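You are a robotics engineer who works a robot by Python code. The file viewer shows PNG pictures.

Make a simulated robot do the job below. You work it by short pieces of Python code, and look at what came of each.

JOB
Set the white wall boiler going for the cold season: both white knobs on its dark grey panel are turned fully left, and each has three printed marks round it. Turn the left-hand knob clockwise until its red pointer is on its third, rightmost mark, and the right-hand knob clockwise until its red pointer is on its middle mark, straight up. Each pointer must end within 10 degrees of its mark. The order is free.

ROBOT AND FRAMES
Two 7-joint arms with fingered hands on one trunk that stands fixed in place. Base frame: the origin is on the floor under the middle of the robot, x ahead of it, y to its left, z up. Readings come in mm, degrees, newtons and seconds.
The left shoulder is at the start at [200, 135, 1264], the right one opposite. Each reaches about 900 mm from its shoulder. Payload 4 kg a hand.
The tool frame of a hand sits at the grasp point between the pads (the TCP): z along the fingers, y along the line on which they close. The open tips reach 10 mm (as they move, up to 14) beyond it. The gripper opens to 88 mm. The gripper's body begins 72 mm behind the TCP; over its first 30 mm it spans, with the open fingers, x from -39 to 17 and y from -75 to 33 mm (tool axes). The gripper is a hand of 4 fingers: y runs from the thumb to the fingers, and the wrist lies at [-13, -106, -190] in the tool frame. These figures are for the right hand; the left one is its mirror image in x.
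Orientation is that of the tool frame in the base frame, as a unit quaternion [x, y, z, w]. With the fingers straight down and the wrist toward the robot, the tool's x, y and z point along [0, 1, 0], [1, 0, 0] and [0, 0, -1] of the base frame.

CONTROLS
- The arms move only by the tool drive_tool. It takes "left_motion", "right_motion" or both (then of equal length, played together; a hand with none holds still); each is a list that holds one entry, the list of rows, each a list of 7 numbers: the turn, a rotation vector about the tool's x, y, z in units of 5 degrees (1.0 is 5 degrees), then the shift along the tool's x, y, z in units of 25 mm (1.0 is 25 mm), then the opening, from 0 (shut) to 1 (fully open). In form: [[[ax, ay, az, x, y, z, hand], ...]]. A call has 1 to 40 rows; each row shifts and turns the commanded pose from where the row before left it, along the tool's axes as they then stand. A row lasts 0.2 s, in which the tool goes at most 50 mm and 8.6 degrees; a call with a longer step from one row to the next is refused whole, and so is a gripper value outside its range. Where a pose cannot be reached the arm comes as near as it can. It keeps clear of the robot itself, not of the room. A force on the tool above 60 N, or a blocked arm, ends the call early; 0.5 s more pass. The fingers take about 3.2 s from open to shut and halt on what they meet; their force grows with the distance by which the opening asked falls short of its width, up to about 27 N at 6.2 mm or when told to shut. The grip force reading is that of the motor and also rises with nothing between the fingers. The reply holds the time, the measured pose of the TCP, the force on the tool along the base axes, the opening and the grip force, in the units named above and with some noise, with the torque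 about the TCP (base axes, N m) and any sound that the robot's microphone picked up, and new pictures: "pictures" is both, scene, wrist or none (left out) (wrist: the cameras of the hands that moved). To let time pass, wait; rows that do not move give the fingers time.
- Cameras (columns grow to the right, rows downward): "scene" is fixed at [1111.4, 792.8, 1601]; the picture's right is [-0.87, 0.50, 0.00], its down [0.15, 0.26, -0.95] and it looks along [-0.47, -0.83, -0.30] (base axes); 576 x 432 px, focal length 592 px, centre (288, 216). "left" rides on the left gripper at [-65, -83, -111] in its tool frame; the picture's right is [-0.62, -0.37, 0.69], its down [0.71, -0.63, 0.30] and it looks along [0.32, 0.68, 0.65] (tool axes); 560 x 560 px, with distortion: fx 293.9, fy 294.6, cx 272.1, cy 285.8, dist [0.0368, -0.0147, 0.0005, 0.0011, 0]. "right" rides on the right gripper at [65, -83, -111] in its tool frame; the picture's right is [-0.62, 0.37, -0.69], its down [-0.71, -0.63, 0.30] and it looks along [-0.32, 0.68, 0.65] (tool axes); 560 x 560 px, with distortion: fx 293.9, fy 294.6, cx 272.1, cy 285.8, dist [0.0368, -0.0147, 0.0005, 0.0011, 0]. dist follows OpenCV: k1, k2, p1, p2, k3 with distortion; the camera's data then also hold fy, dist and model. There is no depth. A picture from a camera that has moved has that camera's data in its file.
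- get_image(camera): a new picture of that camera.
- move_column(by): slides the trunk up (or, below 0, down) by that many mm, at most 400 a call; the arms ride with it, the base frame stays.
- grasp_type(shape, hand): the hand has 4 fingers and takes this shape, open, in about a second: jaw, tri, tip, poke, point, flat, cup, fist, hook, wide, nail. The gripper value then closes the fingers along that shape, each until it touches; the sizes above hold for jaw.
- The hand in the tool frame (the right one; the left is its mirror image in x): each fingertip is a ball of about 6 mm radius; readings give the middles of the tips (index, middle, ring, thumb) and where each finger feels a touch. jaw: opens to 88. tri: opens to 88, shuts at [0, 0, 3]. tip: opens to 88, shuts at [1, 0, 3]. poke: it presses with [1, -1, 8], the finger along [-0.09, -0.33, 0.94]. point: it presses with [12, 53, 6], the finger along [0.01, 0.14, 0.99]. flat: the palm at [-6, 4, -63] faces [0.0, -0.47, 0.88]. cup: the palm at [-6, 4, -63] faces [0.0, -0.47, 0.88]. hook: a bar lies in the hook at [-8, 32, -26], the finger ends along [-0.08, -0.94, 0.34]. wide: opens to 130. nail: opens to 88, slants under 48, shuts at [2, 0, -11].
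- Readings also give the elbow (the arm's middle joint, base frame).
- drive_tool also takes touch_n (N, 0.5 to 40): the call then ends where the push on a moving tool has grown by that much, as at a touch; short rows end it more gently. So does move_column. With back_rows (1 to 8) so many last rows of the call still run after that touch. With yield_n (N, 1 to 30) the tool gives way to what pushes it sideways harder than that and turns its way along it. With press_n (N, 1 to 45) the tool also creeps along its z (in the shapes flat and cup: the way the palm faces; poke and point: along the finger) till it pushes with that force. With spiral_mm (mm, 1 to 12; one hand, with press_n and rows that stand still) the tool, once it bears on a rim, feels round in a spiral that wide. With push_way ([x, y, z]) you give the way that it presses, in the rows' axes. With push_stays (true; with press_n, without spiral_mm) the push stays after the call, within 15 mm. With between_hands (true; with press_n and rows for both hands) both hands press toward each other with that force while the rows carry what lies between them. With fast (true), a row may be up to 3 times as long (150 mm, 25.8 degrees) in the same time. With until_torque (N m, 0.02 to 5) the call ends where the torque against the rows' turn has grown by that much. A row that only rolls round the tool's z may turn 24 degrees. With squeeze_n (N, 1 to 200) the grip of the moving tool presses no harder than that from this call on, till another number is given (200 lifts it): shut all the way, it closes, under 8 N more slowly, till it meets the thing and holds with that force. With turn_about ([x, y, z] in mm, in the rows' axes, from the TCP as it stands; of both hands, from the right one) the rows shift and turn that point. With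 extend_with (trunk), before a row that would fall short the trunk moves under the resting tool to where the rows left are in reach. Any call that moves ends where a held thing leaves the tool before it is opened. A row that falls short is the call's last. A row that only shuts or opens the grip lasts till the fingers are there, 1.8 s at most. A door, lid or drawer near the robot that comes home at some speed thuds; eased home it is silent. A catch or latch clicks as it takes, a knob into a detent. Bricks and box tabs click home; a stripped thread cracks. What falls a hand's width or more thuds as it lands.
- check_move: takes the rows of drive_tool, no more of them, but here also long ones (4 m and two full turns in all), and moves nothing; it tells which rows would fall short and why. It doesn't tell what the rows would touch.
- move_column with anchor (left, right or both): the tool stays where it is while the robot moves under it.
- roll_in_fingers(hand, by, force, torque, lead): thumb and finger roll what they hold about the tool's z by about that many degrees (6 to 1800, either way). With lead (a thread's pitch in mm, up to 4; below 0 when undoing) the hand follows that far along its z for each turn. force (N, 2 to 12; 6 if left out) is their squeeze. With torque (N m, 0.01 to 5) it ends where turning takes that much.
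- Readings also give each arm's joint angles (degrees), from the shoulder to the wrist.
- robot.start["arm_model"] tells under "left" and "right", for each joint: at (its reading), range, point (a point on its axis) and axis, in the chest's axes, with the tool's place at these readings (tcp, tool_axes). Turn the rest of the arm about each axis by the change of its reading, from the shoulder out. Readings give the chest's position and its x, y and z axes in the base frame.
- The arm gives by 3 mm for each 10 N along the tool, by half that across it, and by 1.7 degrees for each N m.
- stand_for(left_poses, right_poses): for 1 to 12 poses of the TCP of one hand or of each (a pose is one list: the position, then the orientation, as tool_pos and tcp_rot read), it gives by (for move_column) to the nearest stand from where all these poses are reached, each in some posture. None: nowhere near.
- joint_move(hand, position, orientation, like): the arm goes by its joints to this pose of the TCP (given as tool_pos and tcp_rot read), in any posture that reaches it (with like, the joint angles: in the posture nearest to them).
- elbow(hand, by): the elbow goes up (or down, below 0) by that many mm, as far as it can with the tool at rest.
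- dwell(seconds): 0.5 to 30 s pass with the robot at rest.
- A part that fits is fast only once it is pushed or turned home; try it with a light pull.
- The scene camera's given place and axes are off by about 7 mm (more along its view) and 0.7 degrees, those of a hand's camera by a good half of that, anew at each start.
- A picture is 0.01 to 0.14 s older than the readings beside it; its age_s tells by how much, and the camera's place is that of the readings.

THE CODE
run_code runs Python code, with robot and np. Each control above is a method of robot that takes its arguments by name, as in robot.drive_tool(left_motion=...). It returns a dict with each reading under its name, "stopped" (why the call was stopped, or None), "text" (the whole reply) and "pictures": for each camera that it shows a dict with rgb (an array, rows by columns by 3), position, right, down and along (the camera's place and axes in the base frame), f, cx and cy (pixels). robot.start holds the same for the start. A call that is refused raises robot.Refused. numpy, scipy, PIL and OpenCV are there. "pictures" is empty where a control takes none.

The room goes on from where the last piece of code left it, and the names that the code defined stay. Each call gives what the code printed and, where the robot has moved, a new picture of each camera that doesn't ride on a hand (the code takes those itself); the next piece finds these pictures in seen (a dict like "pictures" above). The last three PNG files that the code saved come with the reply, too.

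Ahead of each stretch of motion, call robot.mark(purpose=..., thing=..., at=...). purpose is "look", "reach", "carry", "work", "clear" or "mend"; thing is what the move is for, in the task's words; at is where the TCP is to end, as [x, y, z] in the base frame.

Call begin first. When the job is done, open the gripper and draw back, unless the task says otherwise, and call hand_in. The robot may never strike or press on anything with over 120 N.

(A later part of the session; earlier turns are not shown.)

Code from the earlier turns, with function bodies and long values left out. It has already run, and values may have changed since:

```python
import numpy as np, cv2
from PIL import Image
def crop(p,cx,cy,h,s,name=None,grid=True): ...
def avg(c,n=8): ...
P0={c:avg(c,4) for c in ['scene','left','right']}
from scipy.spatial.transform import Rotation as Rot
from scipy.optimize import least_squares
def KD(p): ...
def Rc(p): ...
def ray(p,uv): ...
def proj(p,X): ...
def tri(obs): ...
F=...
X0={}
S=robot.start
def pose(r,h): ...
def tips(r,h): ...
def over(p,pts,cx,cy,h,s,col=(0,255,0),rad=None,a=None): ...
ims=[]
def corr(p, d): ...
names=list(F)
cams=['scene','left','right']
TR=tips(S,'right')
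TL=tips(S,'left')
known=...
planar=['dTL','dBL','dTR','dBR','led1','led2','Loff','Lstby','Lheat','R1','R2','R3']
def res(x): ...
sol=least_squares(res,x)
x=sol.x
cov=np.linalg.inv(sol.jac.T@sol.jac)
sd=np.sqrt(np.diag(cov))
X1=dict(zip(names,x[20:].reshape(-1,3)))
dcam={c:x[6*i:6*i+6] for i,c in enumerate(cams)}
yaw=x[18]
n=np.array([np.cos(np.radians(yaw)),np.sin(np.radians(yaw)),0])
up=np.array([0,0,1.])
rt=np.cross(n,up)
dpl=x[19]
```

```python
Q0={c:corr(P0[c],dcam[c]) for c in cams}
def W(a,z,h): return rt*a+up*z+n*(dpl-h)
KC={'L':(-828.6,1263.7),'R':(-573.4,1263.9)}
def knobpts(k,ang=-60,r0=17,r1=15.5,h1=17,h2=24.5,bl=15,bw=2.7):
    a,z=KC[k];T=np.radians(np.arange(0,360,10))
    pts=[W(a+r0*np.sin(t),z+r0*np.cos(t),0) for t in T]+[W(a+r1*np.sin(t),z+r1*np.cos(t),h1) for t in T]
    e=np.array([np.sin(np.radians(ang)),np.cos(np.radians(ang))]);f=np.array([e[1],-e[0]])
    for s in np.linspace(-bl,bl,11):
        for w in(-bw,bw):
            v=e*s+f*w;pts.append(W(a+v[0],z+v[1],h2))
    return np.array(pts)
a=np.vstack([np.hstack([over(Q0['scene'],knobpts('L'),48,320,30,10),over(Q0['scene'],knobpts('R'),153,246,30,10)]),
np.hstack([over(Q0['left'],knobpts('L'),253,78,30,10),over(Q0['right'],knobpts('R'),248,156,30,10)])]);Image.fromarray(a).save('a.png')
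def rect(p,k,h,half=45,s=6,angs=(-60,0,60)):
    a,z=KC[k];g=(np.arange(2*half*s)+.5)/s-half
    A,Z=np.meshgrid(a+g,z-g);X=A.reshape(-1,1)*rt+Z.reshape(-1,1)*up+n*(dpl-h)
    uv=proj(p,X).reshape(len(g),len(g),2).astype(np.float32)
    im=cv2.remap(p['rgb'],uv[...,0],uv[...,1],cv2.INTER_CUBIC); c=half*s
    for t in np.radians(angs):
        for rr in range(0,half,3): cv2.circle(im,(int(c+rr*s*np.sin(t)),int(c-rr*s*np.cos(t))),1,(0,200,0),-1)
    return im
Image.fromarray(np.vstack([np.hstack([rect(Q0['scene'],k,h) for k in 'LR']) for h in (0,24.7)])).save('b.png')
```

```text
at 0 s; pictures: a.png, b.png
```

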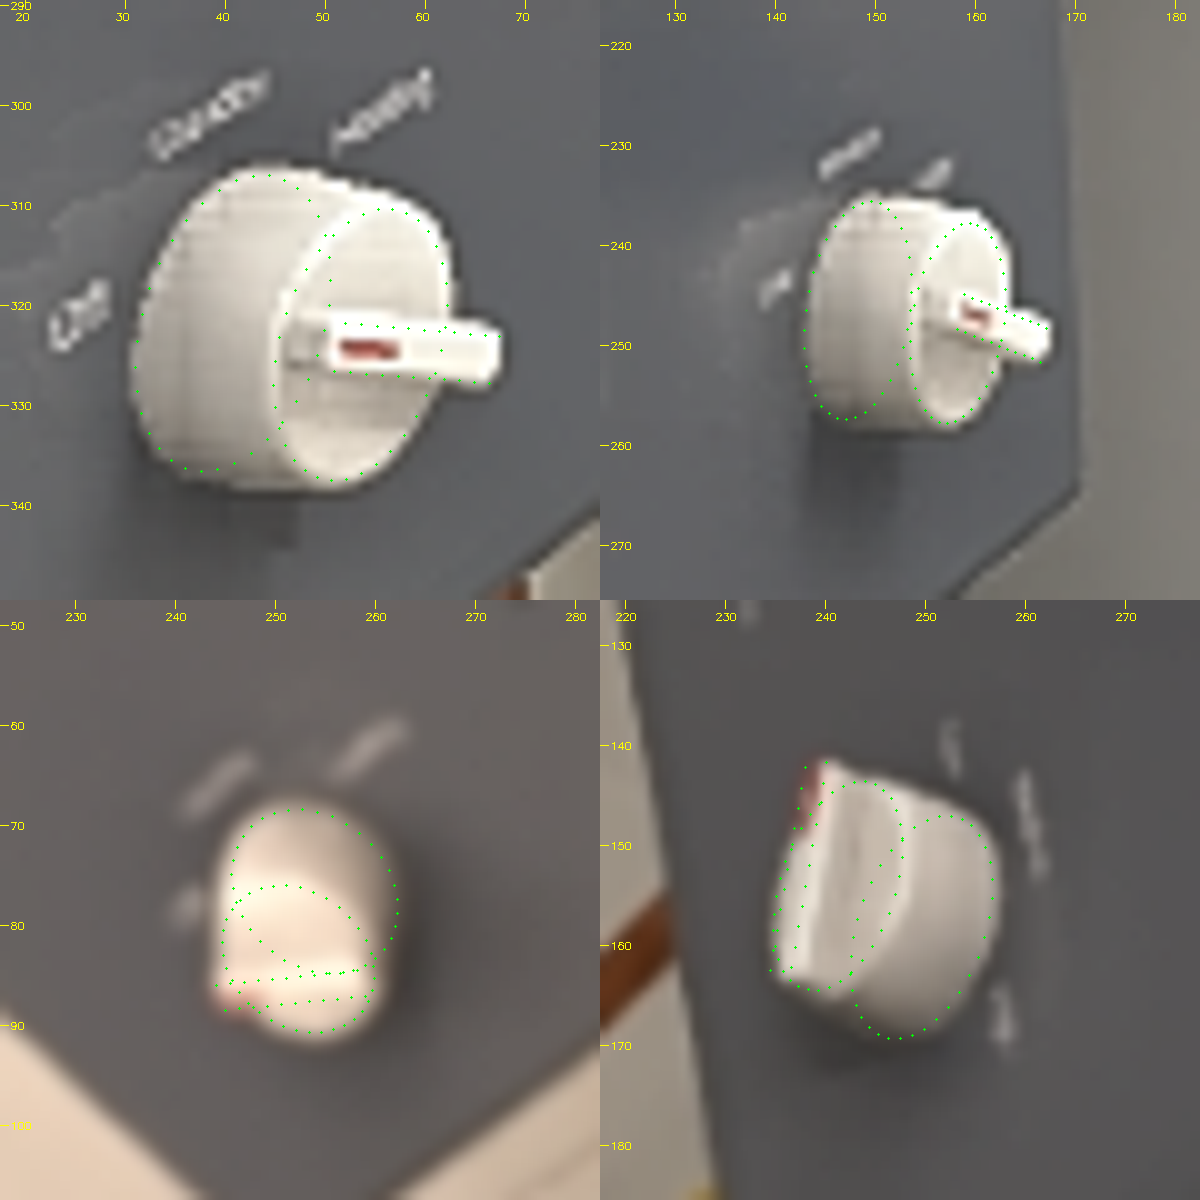

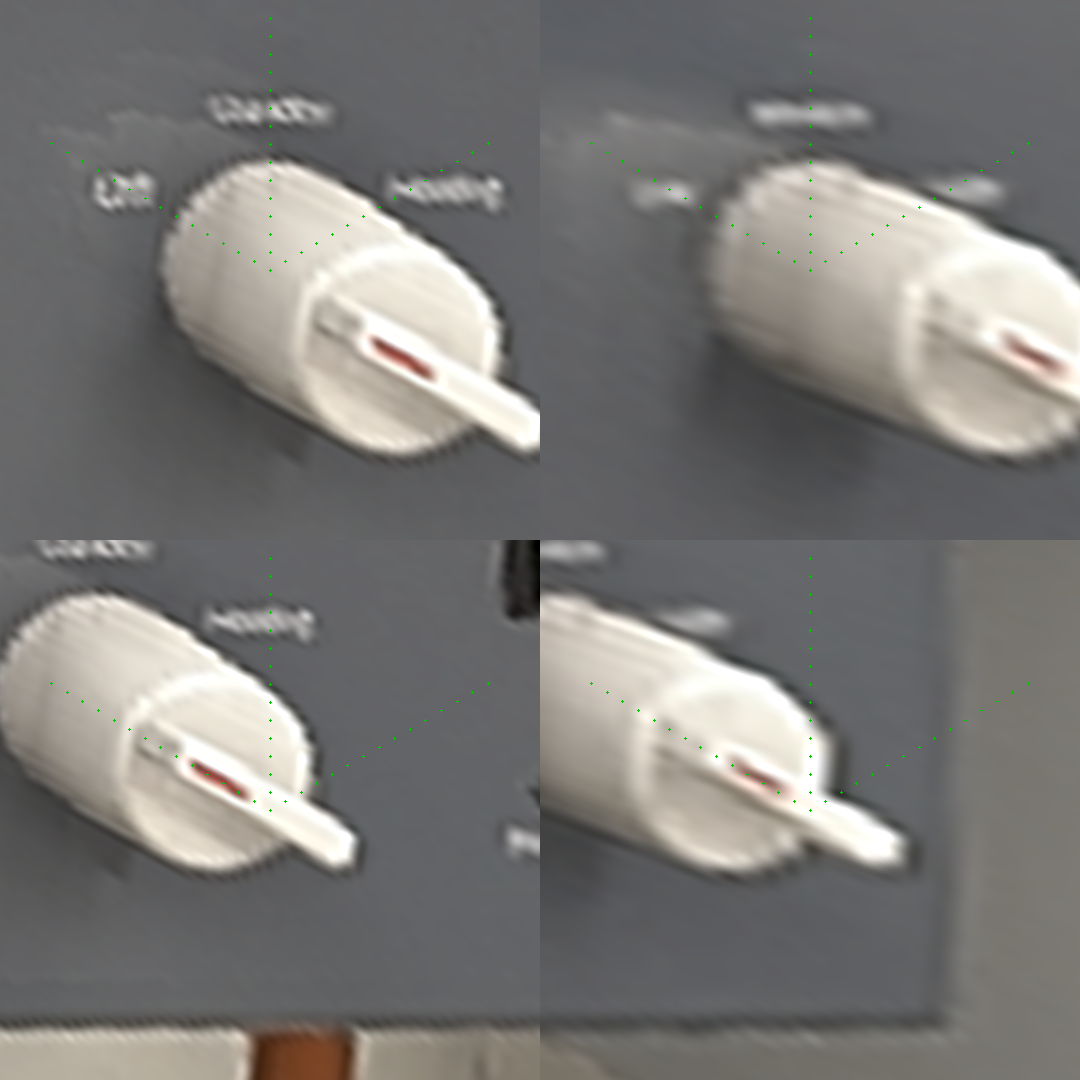

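```python
AM=S['arm_model']; chest=np.array(S['chest position']); CA=np.array(S['chest axes']).T
def fk(h,q,ch=None,all=False):
    m=AM[h]; ch=chest if ch is None else ch
    R=np.eye(3);t=np.zeros(3);pts=[]
    for i in range(7):
        p=np.array(m['point'][i]);ax=np.array(m['axis'][i]);ax=ax/np.linalg.norm(ax)
        pts.append(ch+CA@(R@p+t))
        Ri=Rot.from_rotvec(ax*np.radians(q[i]-m['at'][i])).as_matrix()
        t=R@(p-Ri@p)+t;R=R@Ri
    T=ch+CA@(R@np.array(m['tcp'])+t);RR=CA@R@np.array(m['tool_axes']).T
    return (T,RR,np.array(pts)) if all else (T,RR)
def ik(h,T,R,q0,ch=None,w=0.01):
    rg=np.array(AM[h]['range'])
    def f(q):
        t,r=fk(h,q,ch);return np.r_[t-T,np.degrees(Rot.from_matrix(r@R.T).as_rotvec())*3,(q-q0)*w]
    s=least_squares(f,np.clip(q0,rg[:,0]+2.1,rg[:,1]-2.1),bounds=(rg[:,0]+2,rg[:,1]-2));return s.x,np.linalg.norm(s.fun[:6])
def Rth(th):
    y=np.cos(np.radians(th))*up+np.sin(np.radians(th))*rt;return np.stack([np.cross(y,n),y,n],1)
def pq(T,R): return list(map(float,T))+list(map(float,Rot.from_matrix(R).as_quat()))
np.set_printoptions(precision=1)
for k in 'LR':
    q=np.array(S['left_joint angles'])
    for th in range(30,-200,-15):
        T=W(*KC[k],14);q,e=ik('left',T,Rth(th),q)
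        try: sf=robot.stand_for(left_poses=[pq(T,Rth(th))]); sf=sf.get('by',sf['text'])
        except Exception as ex: sf=str(ex)
        print(k,th,q,round(e,1),fk('left',q,all=True)[2][3],sf)
```

```text
L 30 [ 10.9  90.1  -9.4  12.5 -45.5 -72.7  35.4] 58.4 [ 552.2  209.8 1227.7] None
L 15 [ 10.3  91.1  -5.9  12.5 -42.1 -69.2  45.2] 47.1 [ 552.6  204.1 1220.8] None
L 0 [  9.7  91.8  -2.8  12.5 -39.2 -65.1  54.9] 33.9 [ 553.1  198.  1216. ] None
L -15 [  9.1  92.2   0.   12.5 -37.1 -60.2  64.5] 19.4 [ 553.7  192.1 1213.5] None
L -30 [  8.4  92.2   2.4  12.5 -35.9 -54.7  74.6] 4.2 [ 554.5  186.8 1213.5] None
L -45 [  9.   80.2   6.5  36.4 -31.2 -55.8  75.2] 0.0 [ 557.1  188.3 1289.3] None
L -60 [  9.8  73.5   9.8  47.9 -27.8 -49.9  80.4] 0.0 [ 551.3  190.2 1331.8] -100.0
L -75 [ 11.   68.8  13.3  54.3 -25.8 -41.3  87.6] 0.0 [ 543.8  193.8 1361.4] 0.0
L -90 [ 12.8  65.5  17.8  57.2 -26.2 -30.5  96.4] 0.0 [ 536.1  200.8 1381.8] 0.0
L -105 [ 16.6  64.4  26.7  57.1 -29.9 -17.3 104.8] 0.0 [ 529.5  216.8 1390.4] 0.0
L -120 [ 21.6  66.5  40.8  53.9 -30.2  -1.5 105.8] 0.0 [ 526.1  238.9 1382.7] 0.0
L -135 [ 22.7  69.   48.8  47.2 -25.1  14.2 106. ] 0.0 [ 528.7  243.4 1370.8] None
L -150 [ 20.4  72.4  52.7  35.1 -19.8  31.3 108.6] 0.0 [ 538.1  230.2 1352.2] None
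L -165 [ 13.   78.5  53.4  12.5 -13.9  51.4 112.4] 5.5 [ 554.5  187.4 1314.9] None
L -180 [ 13.9  78.5  53.1  12.5  -8.6  56.3 121.3] 20.6 [ 553.8  192.7 1314.7] None
L -195 [ 14.8  78.9  53.1  12.5  -2.4  60.5 129.9] 35.0 [ 553.1  198.6 1311.9] None
R 30 [  1.7  62.3   3.8  77.8 -54.6 -98.   -1. ] 0.0 [ 535.7  143.  1399.4] -100.0
R 15 [  3.4  62.3   9.3  82.2 -48.7 -96.8   6.2] 0.0 [ 535.4  149.9 1399.7] -100.0
R 0 [  5.3  61.9  14.9  86.8 -42.3 -94.8  13. ] 0.0 [ 533.8  157.  1402.6] 0.0
R -15 [  7.2  61.2  20.6  91.6 -35.4 -92.   19.6] 0.0 [ 531.1  164.6 1407.6] 0.0
R -30 [  9.3  60.3  26.5  96.1 -28.1 -88.4  25.9] 0.0 [ 527.3  172.8 1414.4] 0.0
R -45 [ 11.6  59.1  32.4 100.  -20.3 -83.8  32.1] 0.0 [ 522.2  181.8 1422.7] 0.0
R -60 [ 14.1  57.8  38.3 103.3 -12.1 -78.2  38.1] 0.0 [ 515.9  191.5 1432.1] 0.0
R -75 [ 16.8  56.4  44.1 105.5  -3.5 -71.4  43.7] 0.0 [ 508.4  201.9 1442. ] 0.0
R -90 [ 19.6  55.   49.6 106.7   5.4 -63.4  48.8] 0.0 [ 500.   213.1 1451.6] 0.0
R -105 [ 22.6  53.8  54.6 106.6  14.7 -54.3  53. ] 0.0 [ 491.3  224.4 1460.1] 0.0
R -120 [ 25.3  52.7  58.6 105.4  24.9 -44.3  56. ] 0.0 [ 482.9  234.6 1467.5] 0.0
R -135 [ 27.2  51.4  60.5 103.   36.9 -33.3  57.4] 0.0 [ 474.8  241.  1475.3] 0.0
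R -150 [ 27.2  48.7  58.2  99.7  52.2 -20.4  56.6] 0.0 [ 466.   237.4 1488. ] 0.0
R -165 [ 31.8  54.1  66.5  95.7  86.1 -18.3  29.1] 0.0 [ 472.8  265.4 1464. ] 0.0
R -180 [ 36.1  65.6  80.1  91.2 104.8 -28.   12. ] 0.0 [ 488.5  301.1 1407.4] 0.0
R -195 [ 36.9  73.8  88.1  86.5 116.2 -35.3   6.3] 0.0 [ 498.9  314.1 1363.7] 0.0
at 0 s; pictures: scene
```

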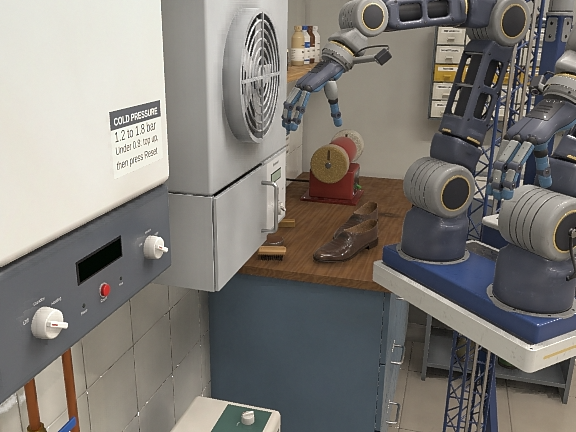

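```python
def rows_from(T,R,seq):
    rows=[]
    for T2,R2,g in seq:
        rv=np.degrees(Rot.from_matrix(R.T@R2).as_rotvec())/5; sh=R.T@(T2-T)/25
        rows.append([float(v) for v in (*rv,*sh,g)]);T,R=T2,R2
    return rows
def Rz(d): return Rot.from_euler('z',d,degrees=True).as_matrix()
T0,R0=pose(S,'left')
for th in (-90,-120,-155): print(th,np.degrees(Rot.from_matrix(R0.T@Rth(th)).magnitude()))
for lean in (0,4,8):
  for ths in (-157,):
    seq=[(W(*KC['R'],90),Rth(-120),.7),(W(*KC['R'],18),Rth(-120),.7),(W(*KC['R'],18),Rth(-60),.7),(W(*KC['R'],70),Rth(-60),.7),
     (W(*KC['L'],70),Rz(lean)@Rth(ths),.7)]+[(W(*KC['L'],18),Rz(lean)@Rth(t),.7) for t in np.arange(ths,ths+141,10)]
    r=robot.check_move(left_motion=[rows_from(T0,R0,seq)]); print(lean,ths,r['text'],'\n')
    q=np.array([20,70,40,50,-20,0,100.])
    for t in np.arange(ths,ths+141,20):
        q,e=ik('left',W(*KC['L'],18),Rz(lean)@Rth(t),q);print(t,q,round(e,1))
```

```text
-90 98.24262732076306
-120 111.55855533349578
-155 131.95303464328404
0 -157 left hand would fall short: row 2, 3, 4, 5, 19, 20 (row 2: the arm would meet the other arm; short by 74.0 mm and 0.0 degrees; no clear posture reaches the last pose from here; with extend_with the robot looks for a place from which the rows are in reach)
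left fingertips at the last pose, as now bent (base frame): [[1043.0, 138.0, 1312.0], [1054.0, 147.0, 1309.0], [1061.0, 158.0, 1305.0], [1025.0, 122.0, 1216.0]] 

-157 [ 17.8  73.2  47.8  27.9  -9.8  39.6 107.9] 0.0
-137 [ 22.4  67.9  46.   47.4 -16.2  15.2 101.1] 0.0
-117 [ 22.3  66.1  40.6  55.9 -21.6  -4.7  94.8] 0.0
-97 [ 20.5  67.   35.   58.6 -25.  -22.2  85.8] 0.0
-77 [ 18.7  70.5  30.9  56.  -31.1 -36.7  77.3] 0.0
-57 [ 16.3  76.   26.5  47.5 -38.7 -48.1  71.2] 0.0
-37 [ 12.7  85.5  20.6  28.2 -47.  -55.3  69.8] 0.0
-17 [ 10.9  92.6  15.9  12.5 -51.9 -58.9  64.6] 15.8
4 -157 left hand would fall short: row 2, 3, 4, 5, 20 (row 2: the arm would meet the other arm; short by 74.0 mm and 0.0 degrees; no clear posture reaches the last pose from here; with extend_with the robot looks for a place from which the rows are in reach)
left fingertips at the last pose, as now bent (base frame): [[1043.0, 138.0, 1312.0], [1053.0, 148.0, 1309.0], [1059.0, 160.0, 1305.0], [1026.0, 121.0, 1216.0]] 

-157 [ 18.8  69.7  44.1  35.7 -10.2  32.6 114.1] 0.0
-137 [ 20.1  64.7  38.5  50.8 -16.4  10.7 109.7] 0.0
-117 [ 16.2  61.9  26.9  58.2 -16.9  -9.2 103.5] 0.0
-97 [ 12.5  62.9  18.5  60.6 -15.1 -26.6  92. ] 0.0
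-77 [ 10.3  66.7  13.4  58.3 -17.2 -41.3  81.6] 0.0
-57 [  8.9  72.5   8.7  50.9 -21.5 -52.8  72.9] 0.0
-37 [  8.1  81.1   3.6  35.9 -26.9 -59.8  66.7] 0.0
-17 [  8.6  92.6  -1.   12.5 -33.  -59.4  62.4] 9.5
8 -157 left hand would fall short: row 2, 3, 4, 5, 12, 13, 14, 15, 16, 17, 18, 19, 20 (row 2: the arm would meet the other arm; short by 74.0 mm and 0.0 degrees; the last pose is in reach with the trunk moved by -50.0 mm; with extend_with the robot looks for a place from which the rows are in reach)
left fingertips at the last pose, as now bent (base frame): [[1042.0, 139.0, 1312.0], [1051.0, 149.0, 1309.0], [1057.0, 162.0, 1305.0], [1027.0, 120.0, 1216.0]] 

-157 [ 18.2  66.8  39.5  40.9 -10.1  27.3 120.4] 0.0
-137 [ 16.3  61.7  29.5  53.3 -15.4   7.  118. ] 0.0
-117 [  9.   59.2  12.9  59.9 -11.  -12.  110.7] 0.0
-97 [  3.8  61.    2.8  62.   -5.6 -28.8  97.8] 0.0
-77 [  1.4  65.3  -3.1  59.9  -4.7 -43.3  86.3] 0.0
-57 [  0.7  71.4  -8.2  53.4  -6.3 -54.9  76.3] 0.0
-37 [  1.6  79.3 -13.3  41.   -9.1 -62.4  67.3] 0.0
-17 [  6.2  93.1 -18.3  12.5 -13.7 -59.3  60.5] 3.4
at 0 s; pictures: scene
```

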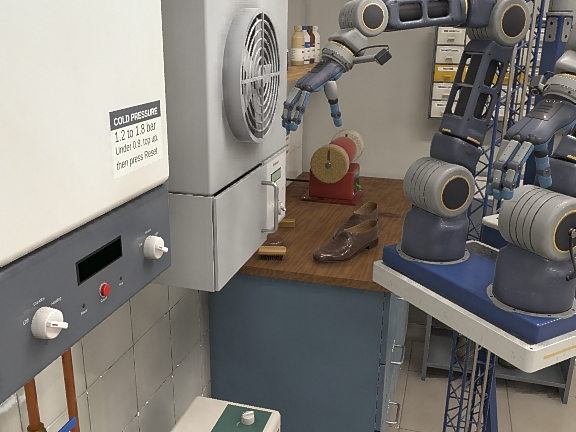

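```python
def first(r): return r['text'].split('\n')[0][:260]
Lseq=[(W(*KC['L'],80),Rth(-153),.7)]+[(W(*KC['L'],18),Rth(t),.7) for t in (-153,-123,-93,-63,-33,-30)]+[(W(*KC['L'],70),Rth(-33),.7)]
print('L',first(robot.check_move(left_motion=[rows_from(T0,R0,Lseq)])))
for ths in (-150,-120,-90,-75,-60,-45,-33):
    Rseq=[(W(*KC['R'],70),Rth(ths),.7)]+[(W(*KC['R'],18),Rth(ths+t),.7) for t in (0,30,63)]+[(W(*KC['R'],100),Rth(ths+60),.7)]
    print(ths,'L then R',first(robot.check_move(left_motion=[rows_from(T0,R0,Lseq+Rseq)])))
    print(ths,'R only',first(robot.check_move(left_motion=[rows_from(T0,R0,Rseq)])))
    print(ths,'R right hand',first(robot.check_move(right_motion=[rows_from(*pose(S,'right'),Rseq)])))
```

```text
L every row is in reach
-150 L then R left hand would fall short: row 9, 10, 11, 12, 13 (row 9: joint 5 at its end (1 is at the shoulder); short by 145.0 mm and 66.0 degrees; another posture of the arm reaches the last pose; with extend_with the robot looks for a place from which the rows are in r
-150 R only left hand would fall short: row 3, 4, 5 (row 3: the arm would meet the other arm; short by 1.0 mm and 7.0 degrees; another posture of the arm reaches the last pose; with extend_with the robot looks for a place from which the rows are in reach)
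-150 R right hand every row is in reach
-120 L then R left hand would fall short: row 9, 10, 11, 12 (row 9: joint 5 at its end (1 is at the shoulder); short by 120.0 mm and 41.0 degrees; another posture of the arm reaches the last pose; with extend_with the robot looks for a place from which the rows are in reach
-120 R only left hand would fall short: row 1, 2, 3, 4, 5 (row 1: the arm would meet the other arm; short by 8.0 mm and 2.0 degrees; another posture of the arm reaches the last pose; with extend_with the robot looks for a place from which the rows are in reach)
-120 R right hand every row is in reach
-90 L then R left hand would fall short: row 9, 10, 11 (row 9: joint 5, 7 at its end (1 is at the shoulder); short by 58.0 mm and 13.0 degrees; another posture of the arm reaches the last pose; with extend_with the robot looks for a place from which the rows are in reach)
-90 R only left hand would fall short: row 1, 2, 3, 4, 5 (row 1: joint 1 at its end (1 is at the shoulder); short by 77.0 mm and 16.0 degrees; another posture of the arm reaches the last pose; with extend_with the robot looks for a place from which the rows are in reach)
-90 R right hand every row is in reach
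-75 L then R left hand would fall short: row 10 (row 10: joint 5, 7 at its end (1 is at the shoulder); short by 35.0 mm and 1.0 degrees; another posture of the arm reaches the last pose; with extend_with the robot looks for a place from which the rows are in reach)
-75 R only left hand would fall short: row 1, 2, 3, 4, 5 (row 1: joint 1, 2 at its end (1 is at the shoulder); short by 77.0 mm and 15.0 degrees; another posture of the arm reaches the last pose; with extend_with the robot looks for a place from which the rows are in rea
-75 R right hand every row is in reach
-60 L then R every row is in reach
-60 R only left hand would fall short: row 1, 2, 3, 4, 5 (row 1: joint 1, 2 at its end (1 is at the shoulder); short by 74.0 mm and 14.0 degrees; another posture of the arm reaches the last pose; with extend_with the robot looks for a place from which the rows are in rea
-60 R right hand every row is in reach
-45 L then R every row is in reach
-45 R only every row is in reach
-45 R right hand every row is in reach
-33 L then R left hand would fall short: row 13 (row 13: joint 6, 7 at its end (1 is at the shoulder); short by 35.0 mm and 1.0 degrees; another posture of the arm reaches the last pose; with extend_with the robot looks for a place from which the rows are in reach)
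-33 R only left hand would fall short: row 1, 2, 3, 4, 5 (row 1: joint 1, 2 at its end (1 is at the shoulder); short by 69.0 mm and 13.0 degrees; another posture of the arm reaches the last pose; with extend_with the robot looks for a place from which the rows are in rea
-33 R right hand every row is in reach
at 0 s; pictures: scene
```

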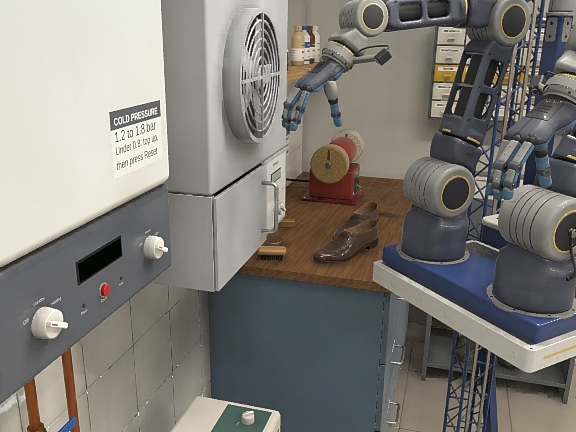

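```python
from scipy.spatial.transform import Slerp
def ease(N,a=0.25):
    t=np.arange(1,N+1)/N; v=1/(1-a)
    return np.where(t<a,v*t*t/(2*a),np.where(t>1-a,1-v*(1-t)**2/(2*a),v*(t-a/2)))
def bez(Pts,s):
    Pts=[np.array(p,float) for p in Pts]
    while len(Pts)>1: Pts=[(1-s)*a+s*b for a,b in zip(Pts,Pts[1:])]
    return Pts[0]
def path(Pts,Ra,Rb,g0,g1,N):
    ss=np.linspace(0,1,200);C=np.array([bez(Pts,s) for s in ss]);L=np.r_[0,np.cumsum(np.linalg.norm(np.diff(C,axis=0),axis=1))]
    sl=Slerp([0,1],Rot.from_matrix([Ra,Rb]));out=[]
    for e in np.clip(ease(N),0,1):
        s=np.interp(e*L[-1],L,ss) if L[-1]>1e-6 else e
        out.append((bez(Pts,s),sl(e).as_matrix(),g0+(g1-g0)*e))
    return out
THL=-155
app=path([T0,W(*KC['L'],190),W(*KC['L'],62)],R0,Rth(THL),1,.64,24)
rw=np.array(rows_from(T0,R0,app));print(np.linalg.norm(rw[:,:3],axis=1).max()*5,np.linalg.norm(rw[:,3:6],axis=1).max()*25)
for h in (16,18):
  for end in (120,125,130):
    rest=[(W(*KC['L'],h),Rth(THL+t),.64) for t in np.linspace(0,end,9)]+[(W(*KC['L'],60),Rth(THL+120),.64)]
    r=robot.check_move(left_motion=[rows_from(T0,R0,app+rest)]);print(h,end,first(r))
print(r.keys())
for ths in (-70,-60,-50,-40):
    Rseq=[(W(*KC['R'],62),Rth(ths),.7)]+[(W(*KC['R'],18),Rth(ths+t),.7) for t in (0,30,63)]+[(W(*KC['R'],100),Rth(ths+60),.7)]
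    print(ths,first(robot.check_move(left_motion=[rows_from(T0,R0,app+rest+Rseq)])))
```

```text
7.330724146849141 32.91722575447591
16 120 every row is in reach
16 125 every row is in reach
16 130 left hand would fall short: row 33 (row 33: the arm is stretched; short by 2.0 mm and 6.0 degrees; another posture of the arm reaches the last pose; with extend_with the robot looks for a place from which the rows are in reach)
18 120 every row is in reach
18 125 every row is in reach
18 130 left hand would fall short: row 33 (row 33: the arm is stretched; short by 1.0 mm and 6.0 degrees; another posture of the arm reaches the last pose; with extend_with the robot looks for a place from which the rows are in reach)
dict_keys(['stopped', 'text', 'left hand would fall short', 'left fingertips at the last pose, as now bent (base frame)', 'pictures'])
-70 left hand would fall short: row 33 (row 33: the arm is stretched; short by 1.0 mm and 6.0 degrees; another posture of the arm reaches the last pose; with extend_with the robot looks for a place from which the rows are in reach)
-60 left hand would fall short: row 33 (row 33: the arm is stretched; short by 1.0 mm and 6.0 degrees; another posture of the arm reaches the last pose; with extend_with the robot looks for a place from which the rows are in reach)
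-50 left hand would fall short: row 33 (row 33: the arm is stretched; short by 1.0 mm and 6.0 degrees; another posture of the arm reaches the last pose; with extend_with the robot looks for a place from which the rows are in reach)
-40 left hand would fall short: row 33 (row 33: the arm is stretched; short by 1.0 mm and 6.0 degrees; another posture of the arm reaches the last pose; with extend_with the robot looks for a place from which the rows are in reach)
at 0 s; pictures: scene
```

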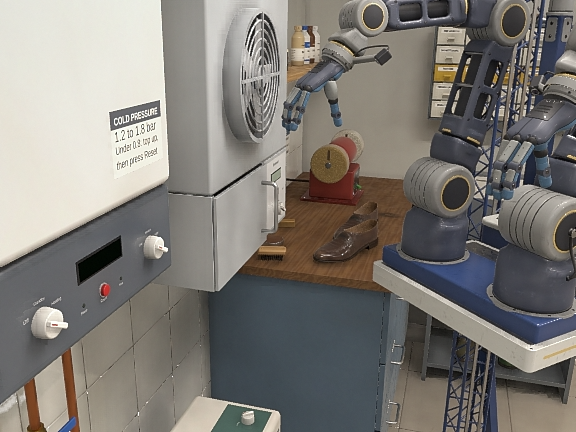

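```python
THL=-156
pre=W(*KC['L'],62)
app=path([T0,W(*KC['L'],190),pre],R0,Rth(THL),1,.64,24)
rest=[(W(*KC['L'],15),Rth(THL+t),.64) for t in np.linspace(0,124,9)]
c=first(robot.check_move(left_motion=[rows_from(T0,R0,app+rest)]));print(c)
if c.startswith('every'):
    robot.mark(purpose='reach',thing='left-hand knob',at=[float(v) for v in W(*KC['L'],17)])
    r=robot.grasp_type(shape='tri',hand='left');print(r['text'])
    r=robot.drive_tool(left_motion=[rows_from(T0,R0,app)],pictures='none');print(r['text'])
    cmdL=(pre,Rth(THL)); rL1=r
    T,R=pose(r,'left');print(T-pre,np.degrees(Rot.from_matrix(Rth(THL).T@R).as_rotvec()))
    PL1=avg('left',4);Image.fromarray(PL1['rgb']).resize((1120,1120),Image.BICUBIC).save('a.png')
```

```text
every row is in reach
time: 0.9
left_tool_pos: [445.1, 270.4, 1392.3]
left_tcp_rot: [0.707, 0.707, -0.001, 0.0]
left_contact_force: [0.4, 0.7, -0.6]
left_wrist_torque: [0.03, 0.0, -0.01]
left_opening: 86.2
left_grip_force: 0.1
left_shape: tri
left_fingertips: [[-7.2, 48.3, 2.1], [7.0, 50.4, 2.9], [21.7, -6.8, -42.3], [0.3, -50.4, 1.2]]
left_joint angles: [-3.7, -31.7, -29.5, 125.7, 0.9, 48.6, -27.0]
left_elbow: [41.2, 163.2, 1588.5]
right_tool_pos: [514.9, -145.0, 1419.9]
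right_tcp_rot: [0.707, 0.707, -0.001, 0.0]
right_contact_force: [0.3, 0.2, -0.2]
right_wrist_torque: [-0.02, 0.06, 0.04]
right_opening: 87.7
right_grip_force: 0.0
right_shape: jaw
right_fingertips: [[5.2, 49.5, 1.6], [-8.6, 49.8, 2.6], [-23.2, 50.4, -1.1], [0.0, -50.3, 0.2]]
right_joint angles: [4.8, -23.9, -1.0, 120.3, 4.2, 46.9, -7.6]
right_elbow: [88.7, -123.8, 1607.5]
trunk travel left (down, up): [-719.0, 51.0]
chest position: [200.5, 0.8, 1264.2]
chest axes: [[1.0, 0.0, -0.0008], [0.0, 1.0, -0.0001], [0.0008, 0.0001, 1.0]]
time: 6.9
left_tool_pos: [1002.9, 163.4, 1264.0]
left_tcp_rot: [-0.129, 0.696, -0.585, 0.397]
left_contact_force: [0.0, -0.1, 0.1]
left_wrist_torque: [-0.01, 0.03, 0.01]
left_opening: 59.0
left_grip_force: 0.0
left_shape: tri
left_fingertips: [[-7.2, 34.0, 4.9], [6.7, 34.2, 2.8], [20.5, -6.0, -45.9], [-0.1, -34.9, 3.0]]
left_joint angles: [-0.8, 61.3, -31.6, 49.8, 87.2, 50.3, 69.4]
left_elbow: [536.2, 150.0, 1408.5]
right_tool_pos: [515.2, -145.0, 1419.7]
right_tcp_rot: [0.707, 0.707, -0.001, 0.0]
right_contact_force: [-0.6, -0.4, -1.3]
right_wrist_torque: [-0.01, 0.0, 0.01]
right_opening: 87.7
right_grip_force: 0.1
right_shape: jaw
right_fingertips: [[5.2, 49.5, 1.6], [-8.6, 49.8, 2.6], [-23.2, 50.4, -1.1], [0.0, -50.3, 0.2]]
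right_joint angles: [4.8, -24.0, -1.0, 120.3, 4.2, 47.0, -7.6]
right_elbow: [89.1, -127.7, 1603.9]
left joints allow a turn about the tool's z of: [140.0, -20.0]
trunk travel left (down, up): [-719.0, 51.0]
chest position: [201.8, -0.1, 1264.2]
chest axes: [[1.0, 0.0, -0.0014], [0.0, 1.0, 0.0], [0.0014, 0.0, 1.0]]
[-2.  -0.3  0.3] [-0.   0.1 -0.3]
at 7 s; pictures: scene, a.png
```

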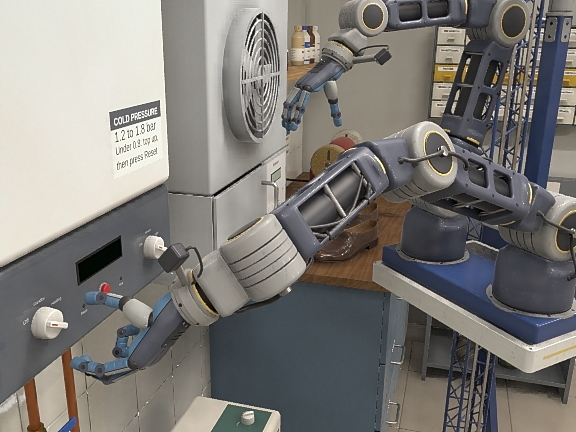

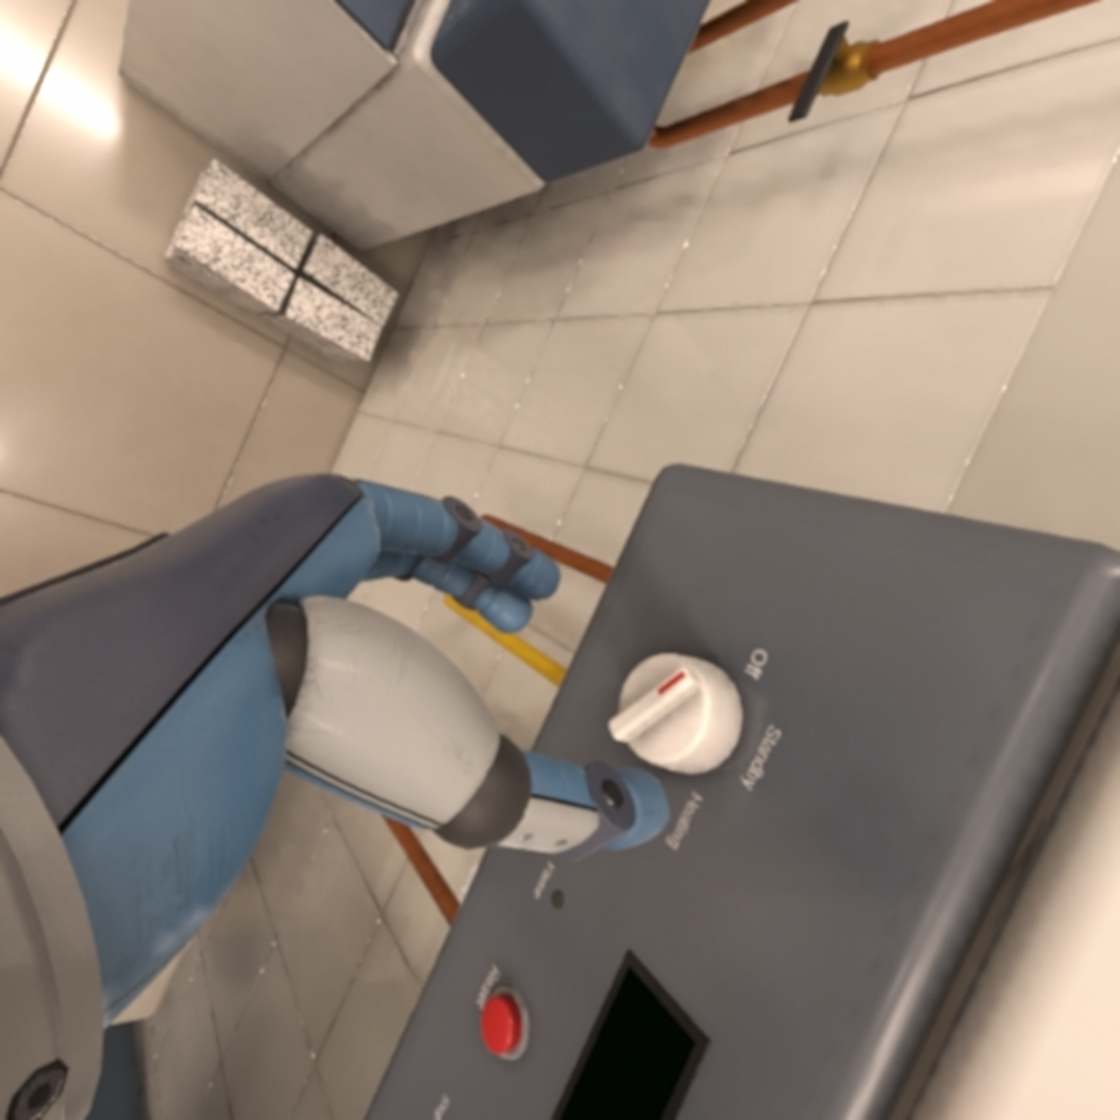

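```python
QL1=corr(PL1,dcam['left'])
a=over(QL1,knobpts('L'),350,370,60,9); a=over(QL1,np.array([X1[k] for k in names]),350,370,60,9,col=(0,0,255),a=a,rad=0.6); Image.fromarray(a).save('a.png')
a=over(QL1,np.array([X1[k] for k in names]),300,490,65,8,col=(0,255,255),rad=0.6); Image.fromarray(a).save('b.png')
for k in names: print(k,proj(QL1,X1[k]))
PS1=avg('scene',4);QS1=corr(PS1,dcam['scene'])
Image.fromarray(over(QS1,tips(rL1,'left'),90,335,55,9,rad=6)).save('c.png')
```

```text
dTL [[359.9 523.7]]
dBL [[318.3 477.3]]
dTR [[277.3 701.2]]
dBR [[246.6 633.2]]
led1 [[282.4 451.8]]
led2 [[228.2 570.8]]
btn [[251.1 515.8]]
Lred [[341.  342.6]]
Loff [[384.1 333.8]]
Lstby [[385.7 381.2]]
Lheat [[346.3 412.8]]
Lbar [[328.9 352.6]]
Rred [[161.7 728.2]]
Rbar [[154.7 728.1]]
R1 [[211.8 701.7]]
R2 [[205.7 758.2]]
R3 [[181.2 761.6]]
at 7 s; pictures: a.png, b.png, c.png
```

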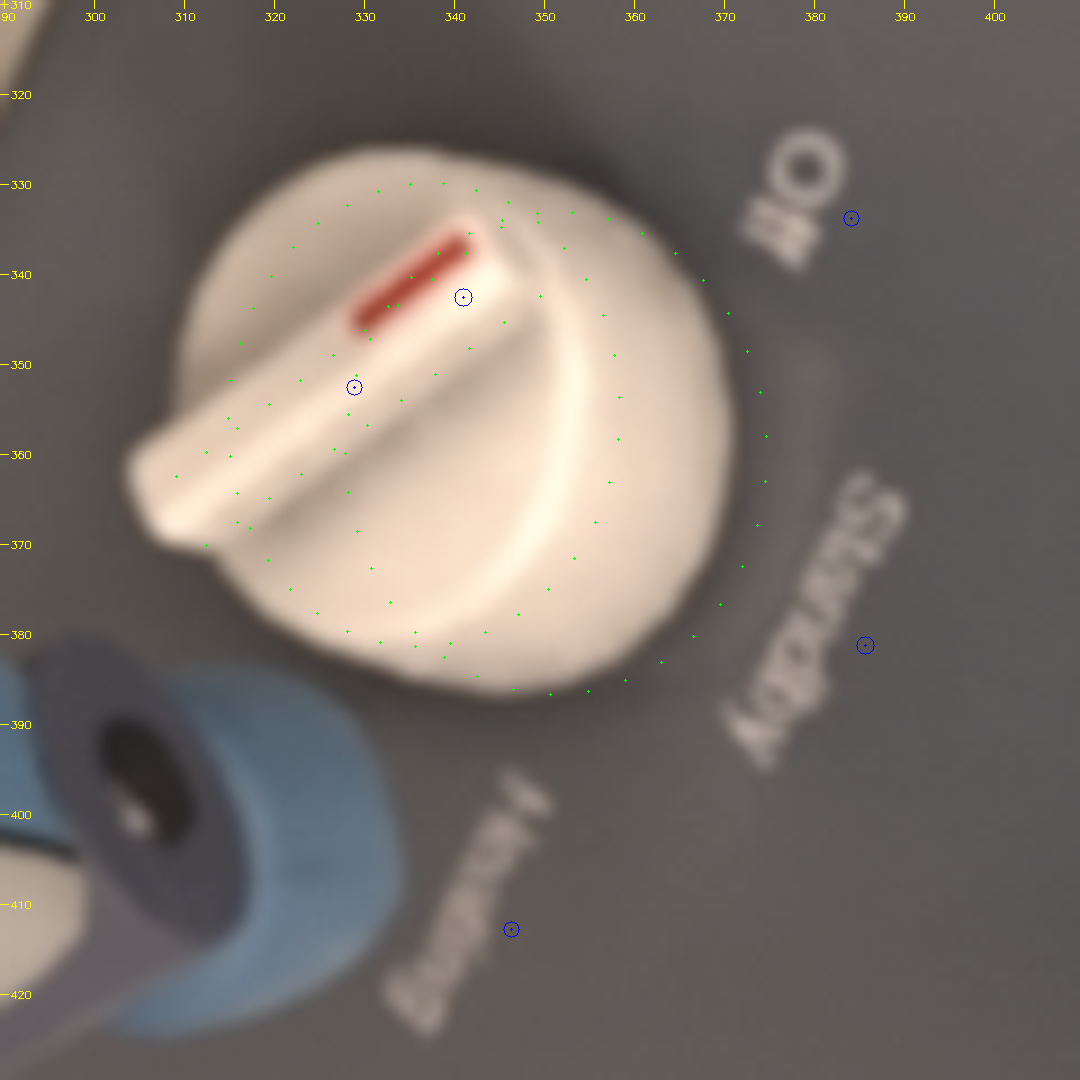

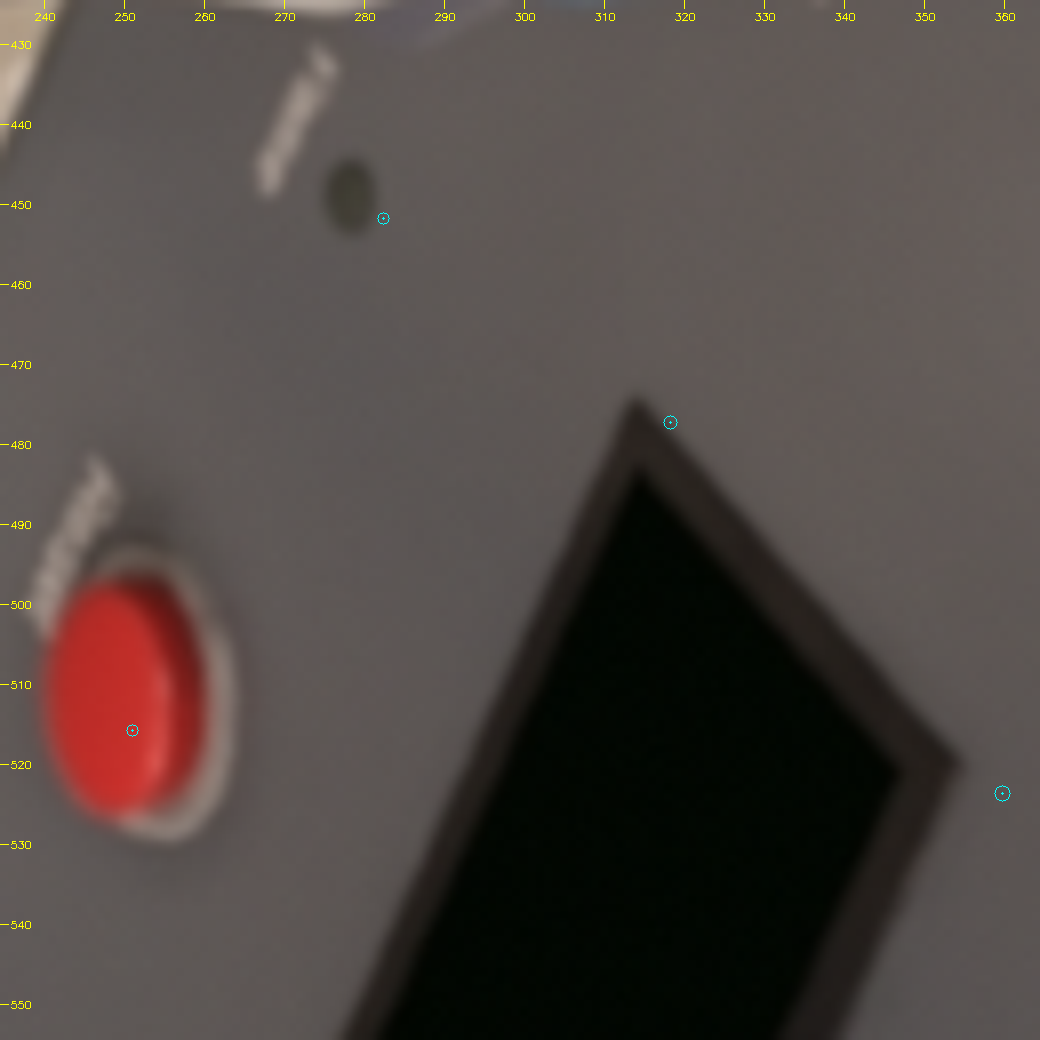

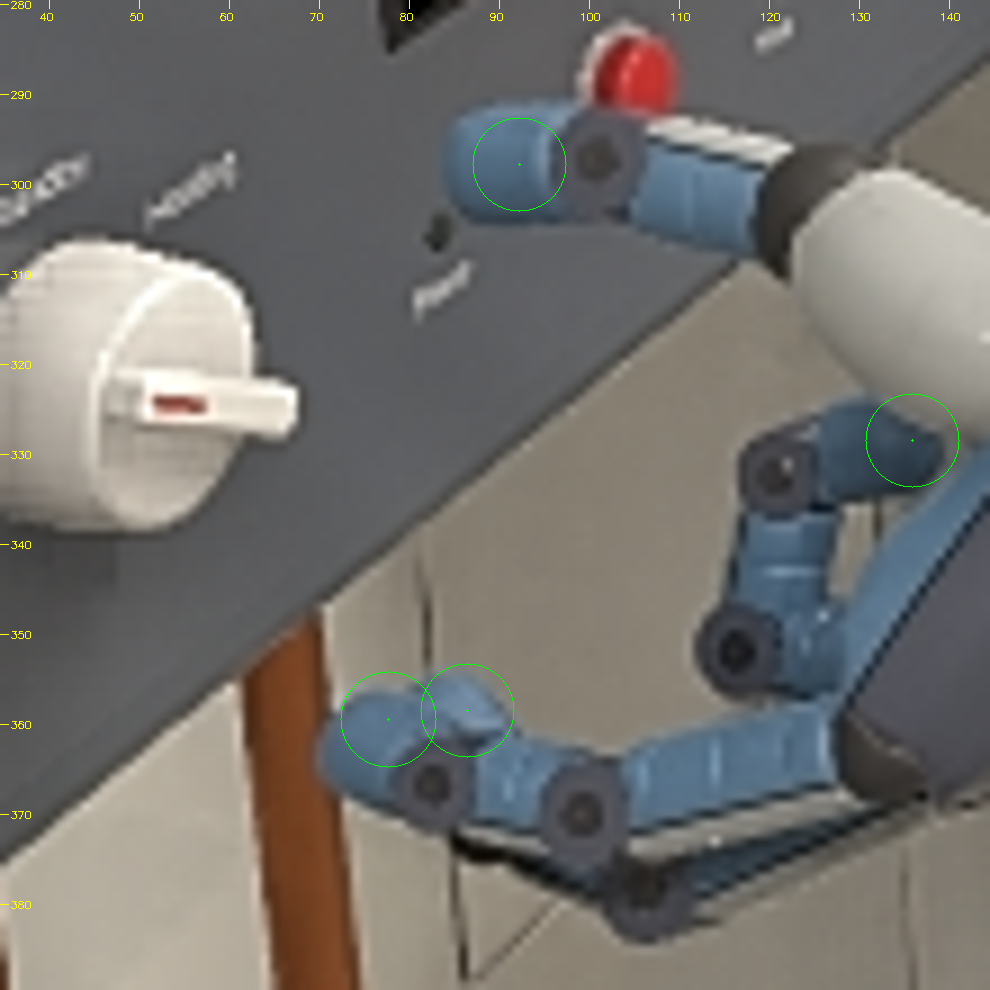

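```python
np.set_printoptions(precision=2)
V={'scene':('scene',P0['scene']),'left':('left',P0['left']),'right':('right',P0['right']),'l1':('left',PL1)}
for k,uv in dict(Loff=(377.7,331.5),Lstby=(380,378.5),Lheat=(341.3,409.7),Lred=(335.3,341),Lbar=(323.8,350.3),led1=(278.3,449),dBL=(313.9,473),dTL=(355.3,520.2),btn=(247.6,512.2)).items(): F[k]['l1']=uv
T1=tips(rL1,'left')
known2=known+[('scene',T1[3],(90.3,297.6),.8),('scene',T1[1],(75.6,361.3),.8),('scene',T1[0],(84.8,359.8),1),('scene',T1[2],(134,329.3),.8)]
def bundle(x0):
    vs=[v for v in V if v!='scene']; nx=20+3*len(names)
    def res(x):
        d={c:x[6*i:6*i+6] for i,c in enumerate(cams)}; e=dict(zip(vs,x[nx:].reshape(-1,6)))
        Q={v:corr(p,d[c]+e.get(v,0)) for v,(c,p) in V.items()}
        X=dict(zip(names,x[20:nx].reshape(-1,3))); r=[]
        for c in cams:
            s=(5,0.5) if c=='scene' else (2.3,0.25); r+=list(d[c][:3]/s[0])+list(d[c][3:]/s[1])
        for v in vs: r+=list(e[v][:3]/0.4)+list(e[v][3:]/0.08)
        for k,v in F.items():
            for c,uv in v.items(): r+=list((proj(Q[c],X[k])[0]-uv)/0.5)
        for c,Xk,uv,s in known2: r+=list((proj(Q[c],Xk)[0]-uv)/s)
        nn=np.array([np.cos(np.radians(x[18])),np.sin(np.radians(x[18])),0])
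        for k in planar: r.append((X[k]@nn-x[19])/0.7)
        r.append((X['Lbar'][2]-X['Rbar'][2])/0.7); r.append((X['Lstby'][2]-X['R2'][2])/0.7)
        return np.array(r)
    sol=least_squares(res,np.r_[x0[:nx],np.zeros(6*len(vs))]);return sol,nx
oldL=W(*KC['L'],0)
sol,nx=bundle(x);x=sol.x;print(2*sol.cost,len(sol.fun)-len(x)); print(x[:18].reshape(3,6),x[18:20],x[nx:])
sd=np.sqrt(np.diag(np.linalg.inv(sol.jac.T@sol.jac))); print(sd[18:26])
X1=dict(zip(names,x[20:nx].reshape(-1,3))); dcam={c:x[6*i:6*i+6] for i,c in enumerate(cams)}
yaw=x[18]; n=np.array([np.cos(np.radians(yaw)),np.sin(np.radians(yaw)),0]); rt=np.cross(n,up); dpl=x[19]
PC={k:np.array([X1[k]@rt,X1[k][2],dpl-X1[k]@n]) for k in names}
for k in names: print(k,X1[k],PC[k])
KC={'L':((PC['Lbar'][0]+PC['Lstby'][0])/2,PC['Lbar'][1]),'R':((PC['Rbar'][0]+PC['R2'][0])/2,PC['Rbar'][1])}
print(KC,W(*KC['L'],0)-oldL)
QL1=corr(PL1,dcam['left']+x[nx+12:nx+18]);QS1=corr(PS1,dcam['scene'])
kp=knobpts('L',r0=17.5,r1=16)
Image.fromarray(np.hstack([over(QL1,kp,340,357,42,7),over(QS1,kp,48,322,21,14)])).save('a.png')
```

```text
249.30370741375734 105
[[ 4.31  4.04  9.01 -0.35 -0.06 -1.18]
 [ 0.33 -0.06 -1.92  0.06  0.02  0.01]
 [ 0.09 -1.51 -1.34  0.26 -0.08  0.04]] [-45.05 653.24] [-0.14 -0.38  0.13  0.06 -0.03 -0.03  0.   -0.05 -0.04  0.03 -0.01  0.    0.15  0.38 -0.19 -0.05  0.03  0.03]
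[0.18 2.2  0.51 0.97 0.63 0.52 0.96 0.66]
dTL [ 994.42   69.8  1309.53] [-753.05 1309.53    0.04]
dBL [ 994.51   70.02 1277.79] [-753.27 1277.79    0.13]
dTR [ 919.21   -5.16 1310.03] [-646.86 1310.03    0.13]
dBR [ 919.5    -5.08 1278.04] [-647.12 1278.04   -0.02]
led1 [ 988.82   64.32 1246.87] [-745.22 1246.87    0.12]
led2 [ 925.03    0.57 1247.2 ] [-655.03 1247.2     0.08]
btn [ 953.05   36.67 1249.43] [-700.36 1249.43    5.83]
Lred [1034.05  145.12 1269.19] [-834.3  1269.19   25.35]
Loff [1062.59  138.   1276.98] [-849.48 1276.98    0.14]
Lstby [1045.58  120.66 1290.12] [-825.18 1290.12   -0.11]
Lheat [1024.87   99.68 1276.59] [-795.71 1276.59   -0.32]
Lbar [1028.71  138.32 1263.97] [-825.72 1263.97   24.3 ]
Rred [ 854.17  -35.53 1269.28] [-579.37 1269.28   24.59]
Rbar [ 848.58  -42.07 1264.33] [-570.79 1264.33   23.92]
R1 [ 883.02  -41.77 1276.94] [-595.38 1276.94   -0.2 ]
R2 [ 865.73  -58.8  1290.15] [-571.12 1290.15   -0.04]
R3 [ 847.35  -77.02 1277.61] [-545.24 1277.61    0.05]
{'L': (np.float64(-825.4521417078139), np.float64(1263.9652327273554)), 'R': (np.float64(-570.9565872071064), np.float64(1264.3278193993185))} [-2.87  1.28  0.27]
at 7 s; pictures: a.png
```

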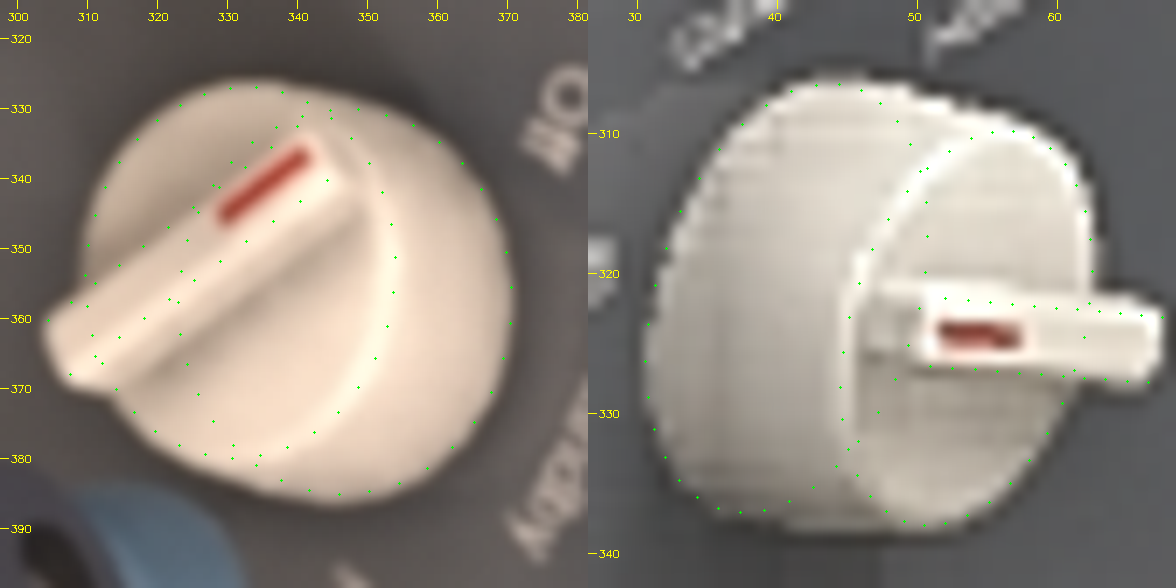

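```python
lab=[f'{c}prior{i}' for c in cams for i in range(6)]+[f'{v}e{i}' for v in V if v!='scene' for i in range(6)]+[f'{k}-{c}-{i}' for k,v in F.items() for c in v for i in 'uv']+[f'known{j}-{k[0]}-{i}' for j,k in enumerate(known2) for i in 'uv']+planar+['z1','z2']
for i in np.argsort(-abs(sol.fun))[:14]: print(lab[i],round(sol.fun[i],2))
print(proj(QS1,T1))
```

```text
known15-scene-u 10.07
known16-scene-u -9.98
known15-scene-v -2.89
sceneprior5 -2.37
sceneprior2 1.8
known9-left-v -1.78
dTL-left-v -1.19
rightprior3 1.02
lefte1 -0.95
l1e1 0.94
dBL-scene-u -0.89
known14-scene-u -0.89
sceneprior0 0.86
known5-scene-v 0.86
[[ 74.82 359.97]
 [ 83.65 358.99]
 [133.5  328.89]
 [ 89.59 298.  ]]
at 7 s; pictures: none, as the robot has not moved
```

```python
known2=known+[('scene',T1[3],(90.3,297.6),.8),('scene',T1[0],(75.6,361.3),.8),('scene',T1[1],(84.8,359.8),1),('scene',T1[2],(134,329.3),.8)]
def refit():
    global x,X1,dcam,n,rt,dpl,PC,KC,sol,nx
    old={k:W(*KC[k],0) for k in 'LR'}
    sol,nx=bundle(x);x=sol.x;print(2*sol.cost,len(sol.fun)-len(x)); print(x[:18].reshape(3,6),x[18:20],x[nx:])
    X1=dict(zip(names,x[20:nx].reshape(-1,3))); dcam={c:x[6*i:6*i+6] for i,c in enumerate(cams)}
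    yaw=x[18]; n=np.array([np.cos(np.radians(yaw)),np.sin(np.radians(yaw)),0]); rt=np.cross(n,up); dpl=x[19]
    PC={k:np.array([X1[k]@rt,X1[k][2],dpl-X1[k]@n]) for k in names}
    KC={'L':((PC['Lbar'][0]+PC['Lstby'][0])/2,PC['Lbar'][1]),'R':((PC['Rbar'][0]+PC['R2'][0])/2,PC['Rbar'][1])}
    for k in 'LR': print(k,W(*KC[k],0),W(*KC[k],0)-old[k])
refit()
T,R=pose(rL1,'left');print('knob base in tool',R.T@(W(*KC['L'],0)-T))
r=robot.get_image(camera='left');print(r.keys());print(r['text'])
```

```text
42.32465846977707 105
[[ 4.    3.74  8.   -0.38 -0.06 -1.15]
 [ 0.57  0.04 -1.78  0.1   0.04  0.  ]
 [ 0.01 -1.55 -1.22  0.23 -0.04  0.06]] [-45.09 653.47] [-0.24 -0.36  0.12  0.06 -0.04 -0.02  0.   -0.05 -0.04  0.02 -0.    0.01  0.26  0.36 -0.18 -0.05  0.04  0.02]
L [1046.4   120.47 1263.84] [ 0.71 -0.46 -0.13]
R [ 866.08  -59.3  1264.2 ] [ 0.49 -0.42 -0.12]
knob base in tool [-0.66  0.39 61.11]
dict_keys(['stopped', 'text', 'taken', 'pictures'])
taken
at 7 s; pictures: none, as the robot has not moved
```

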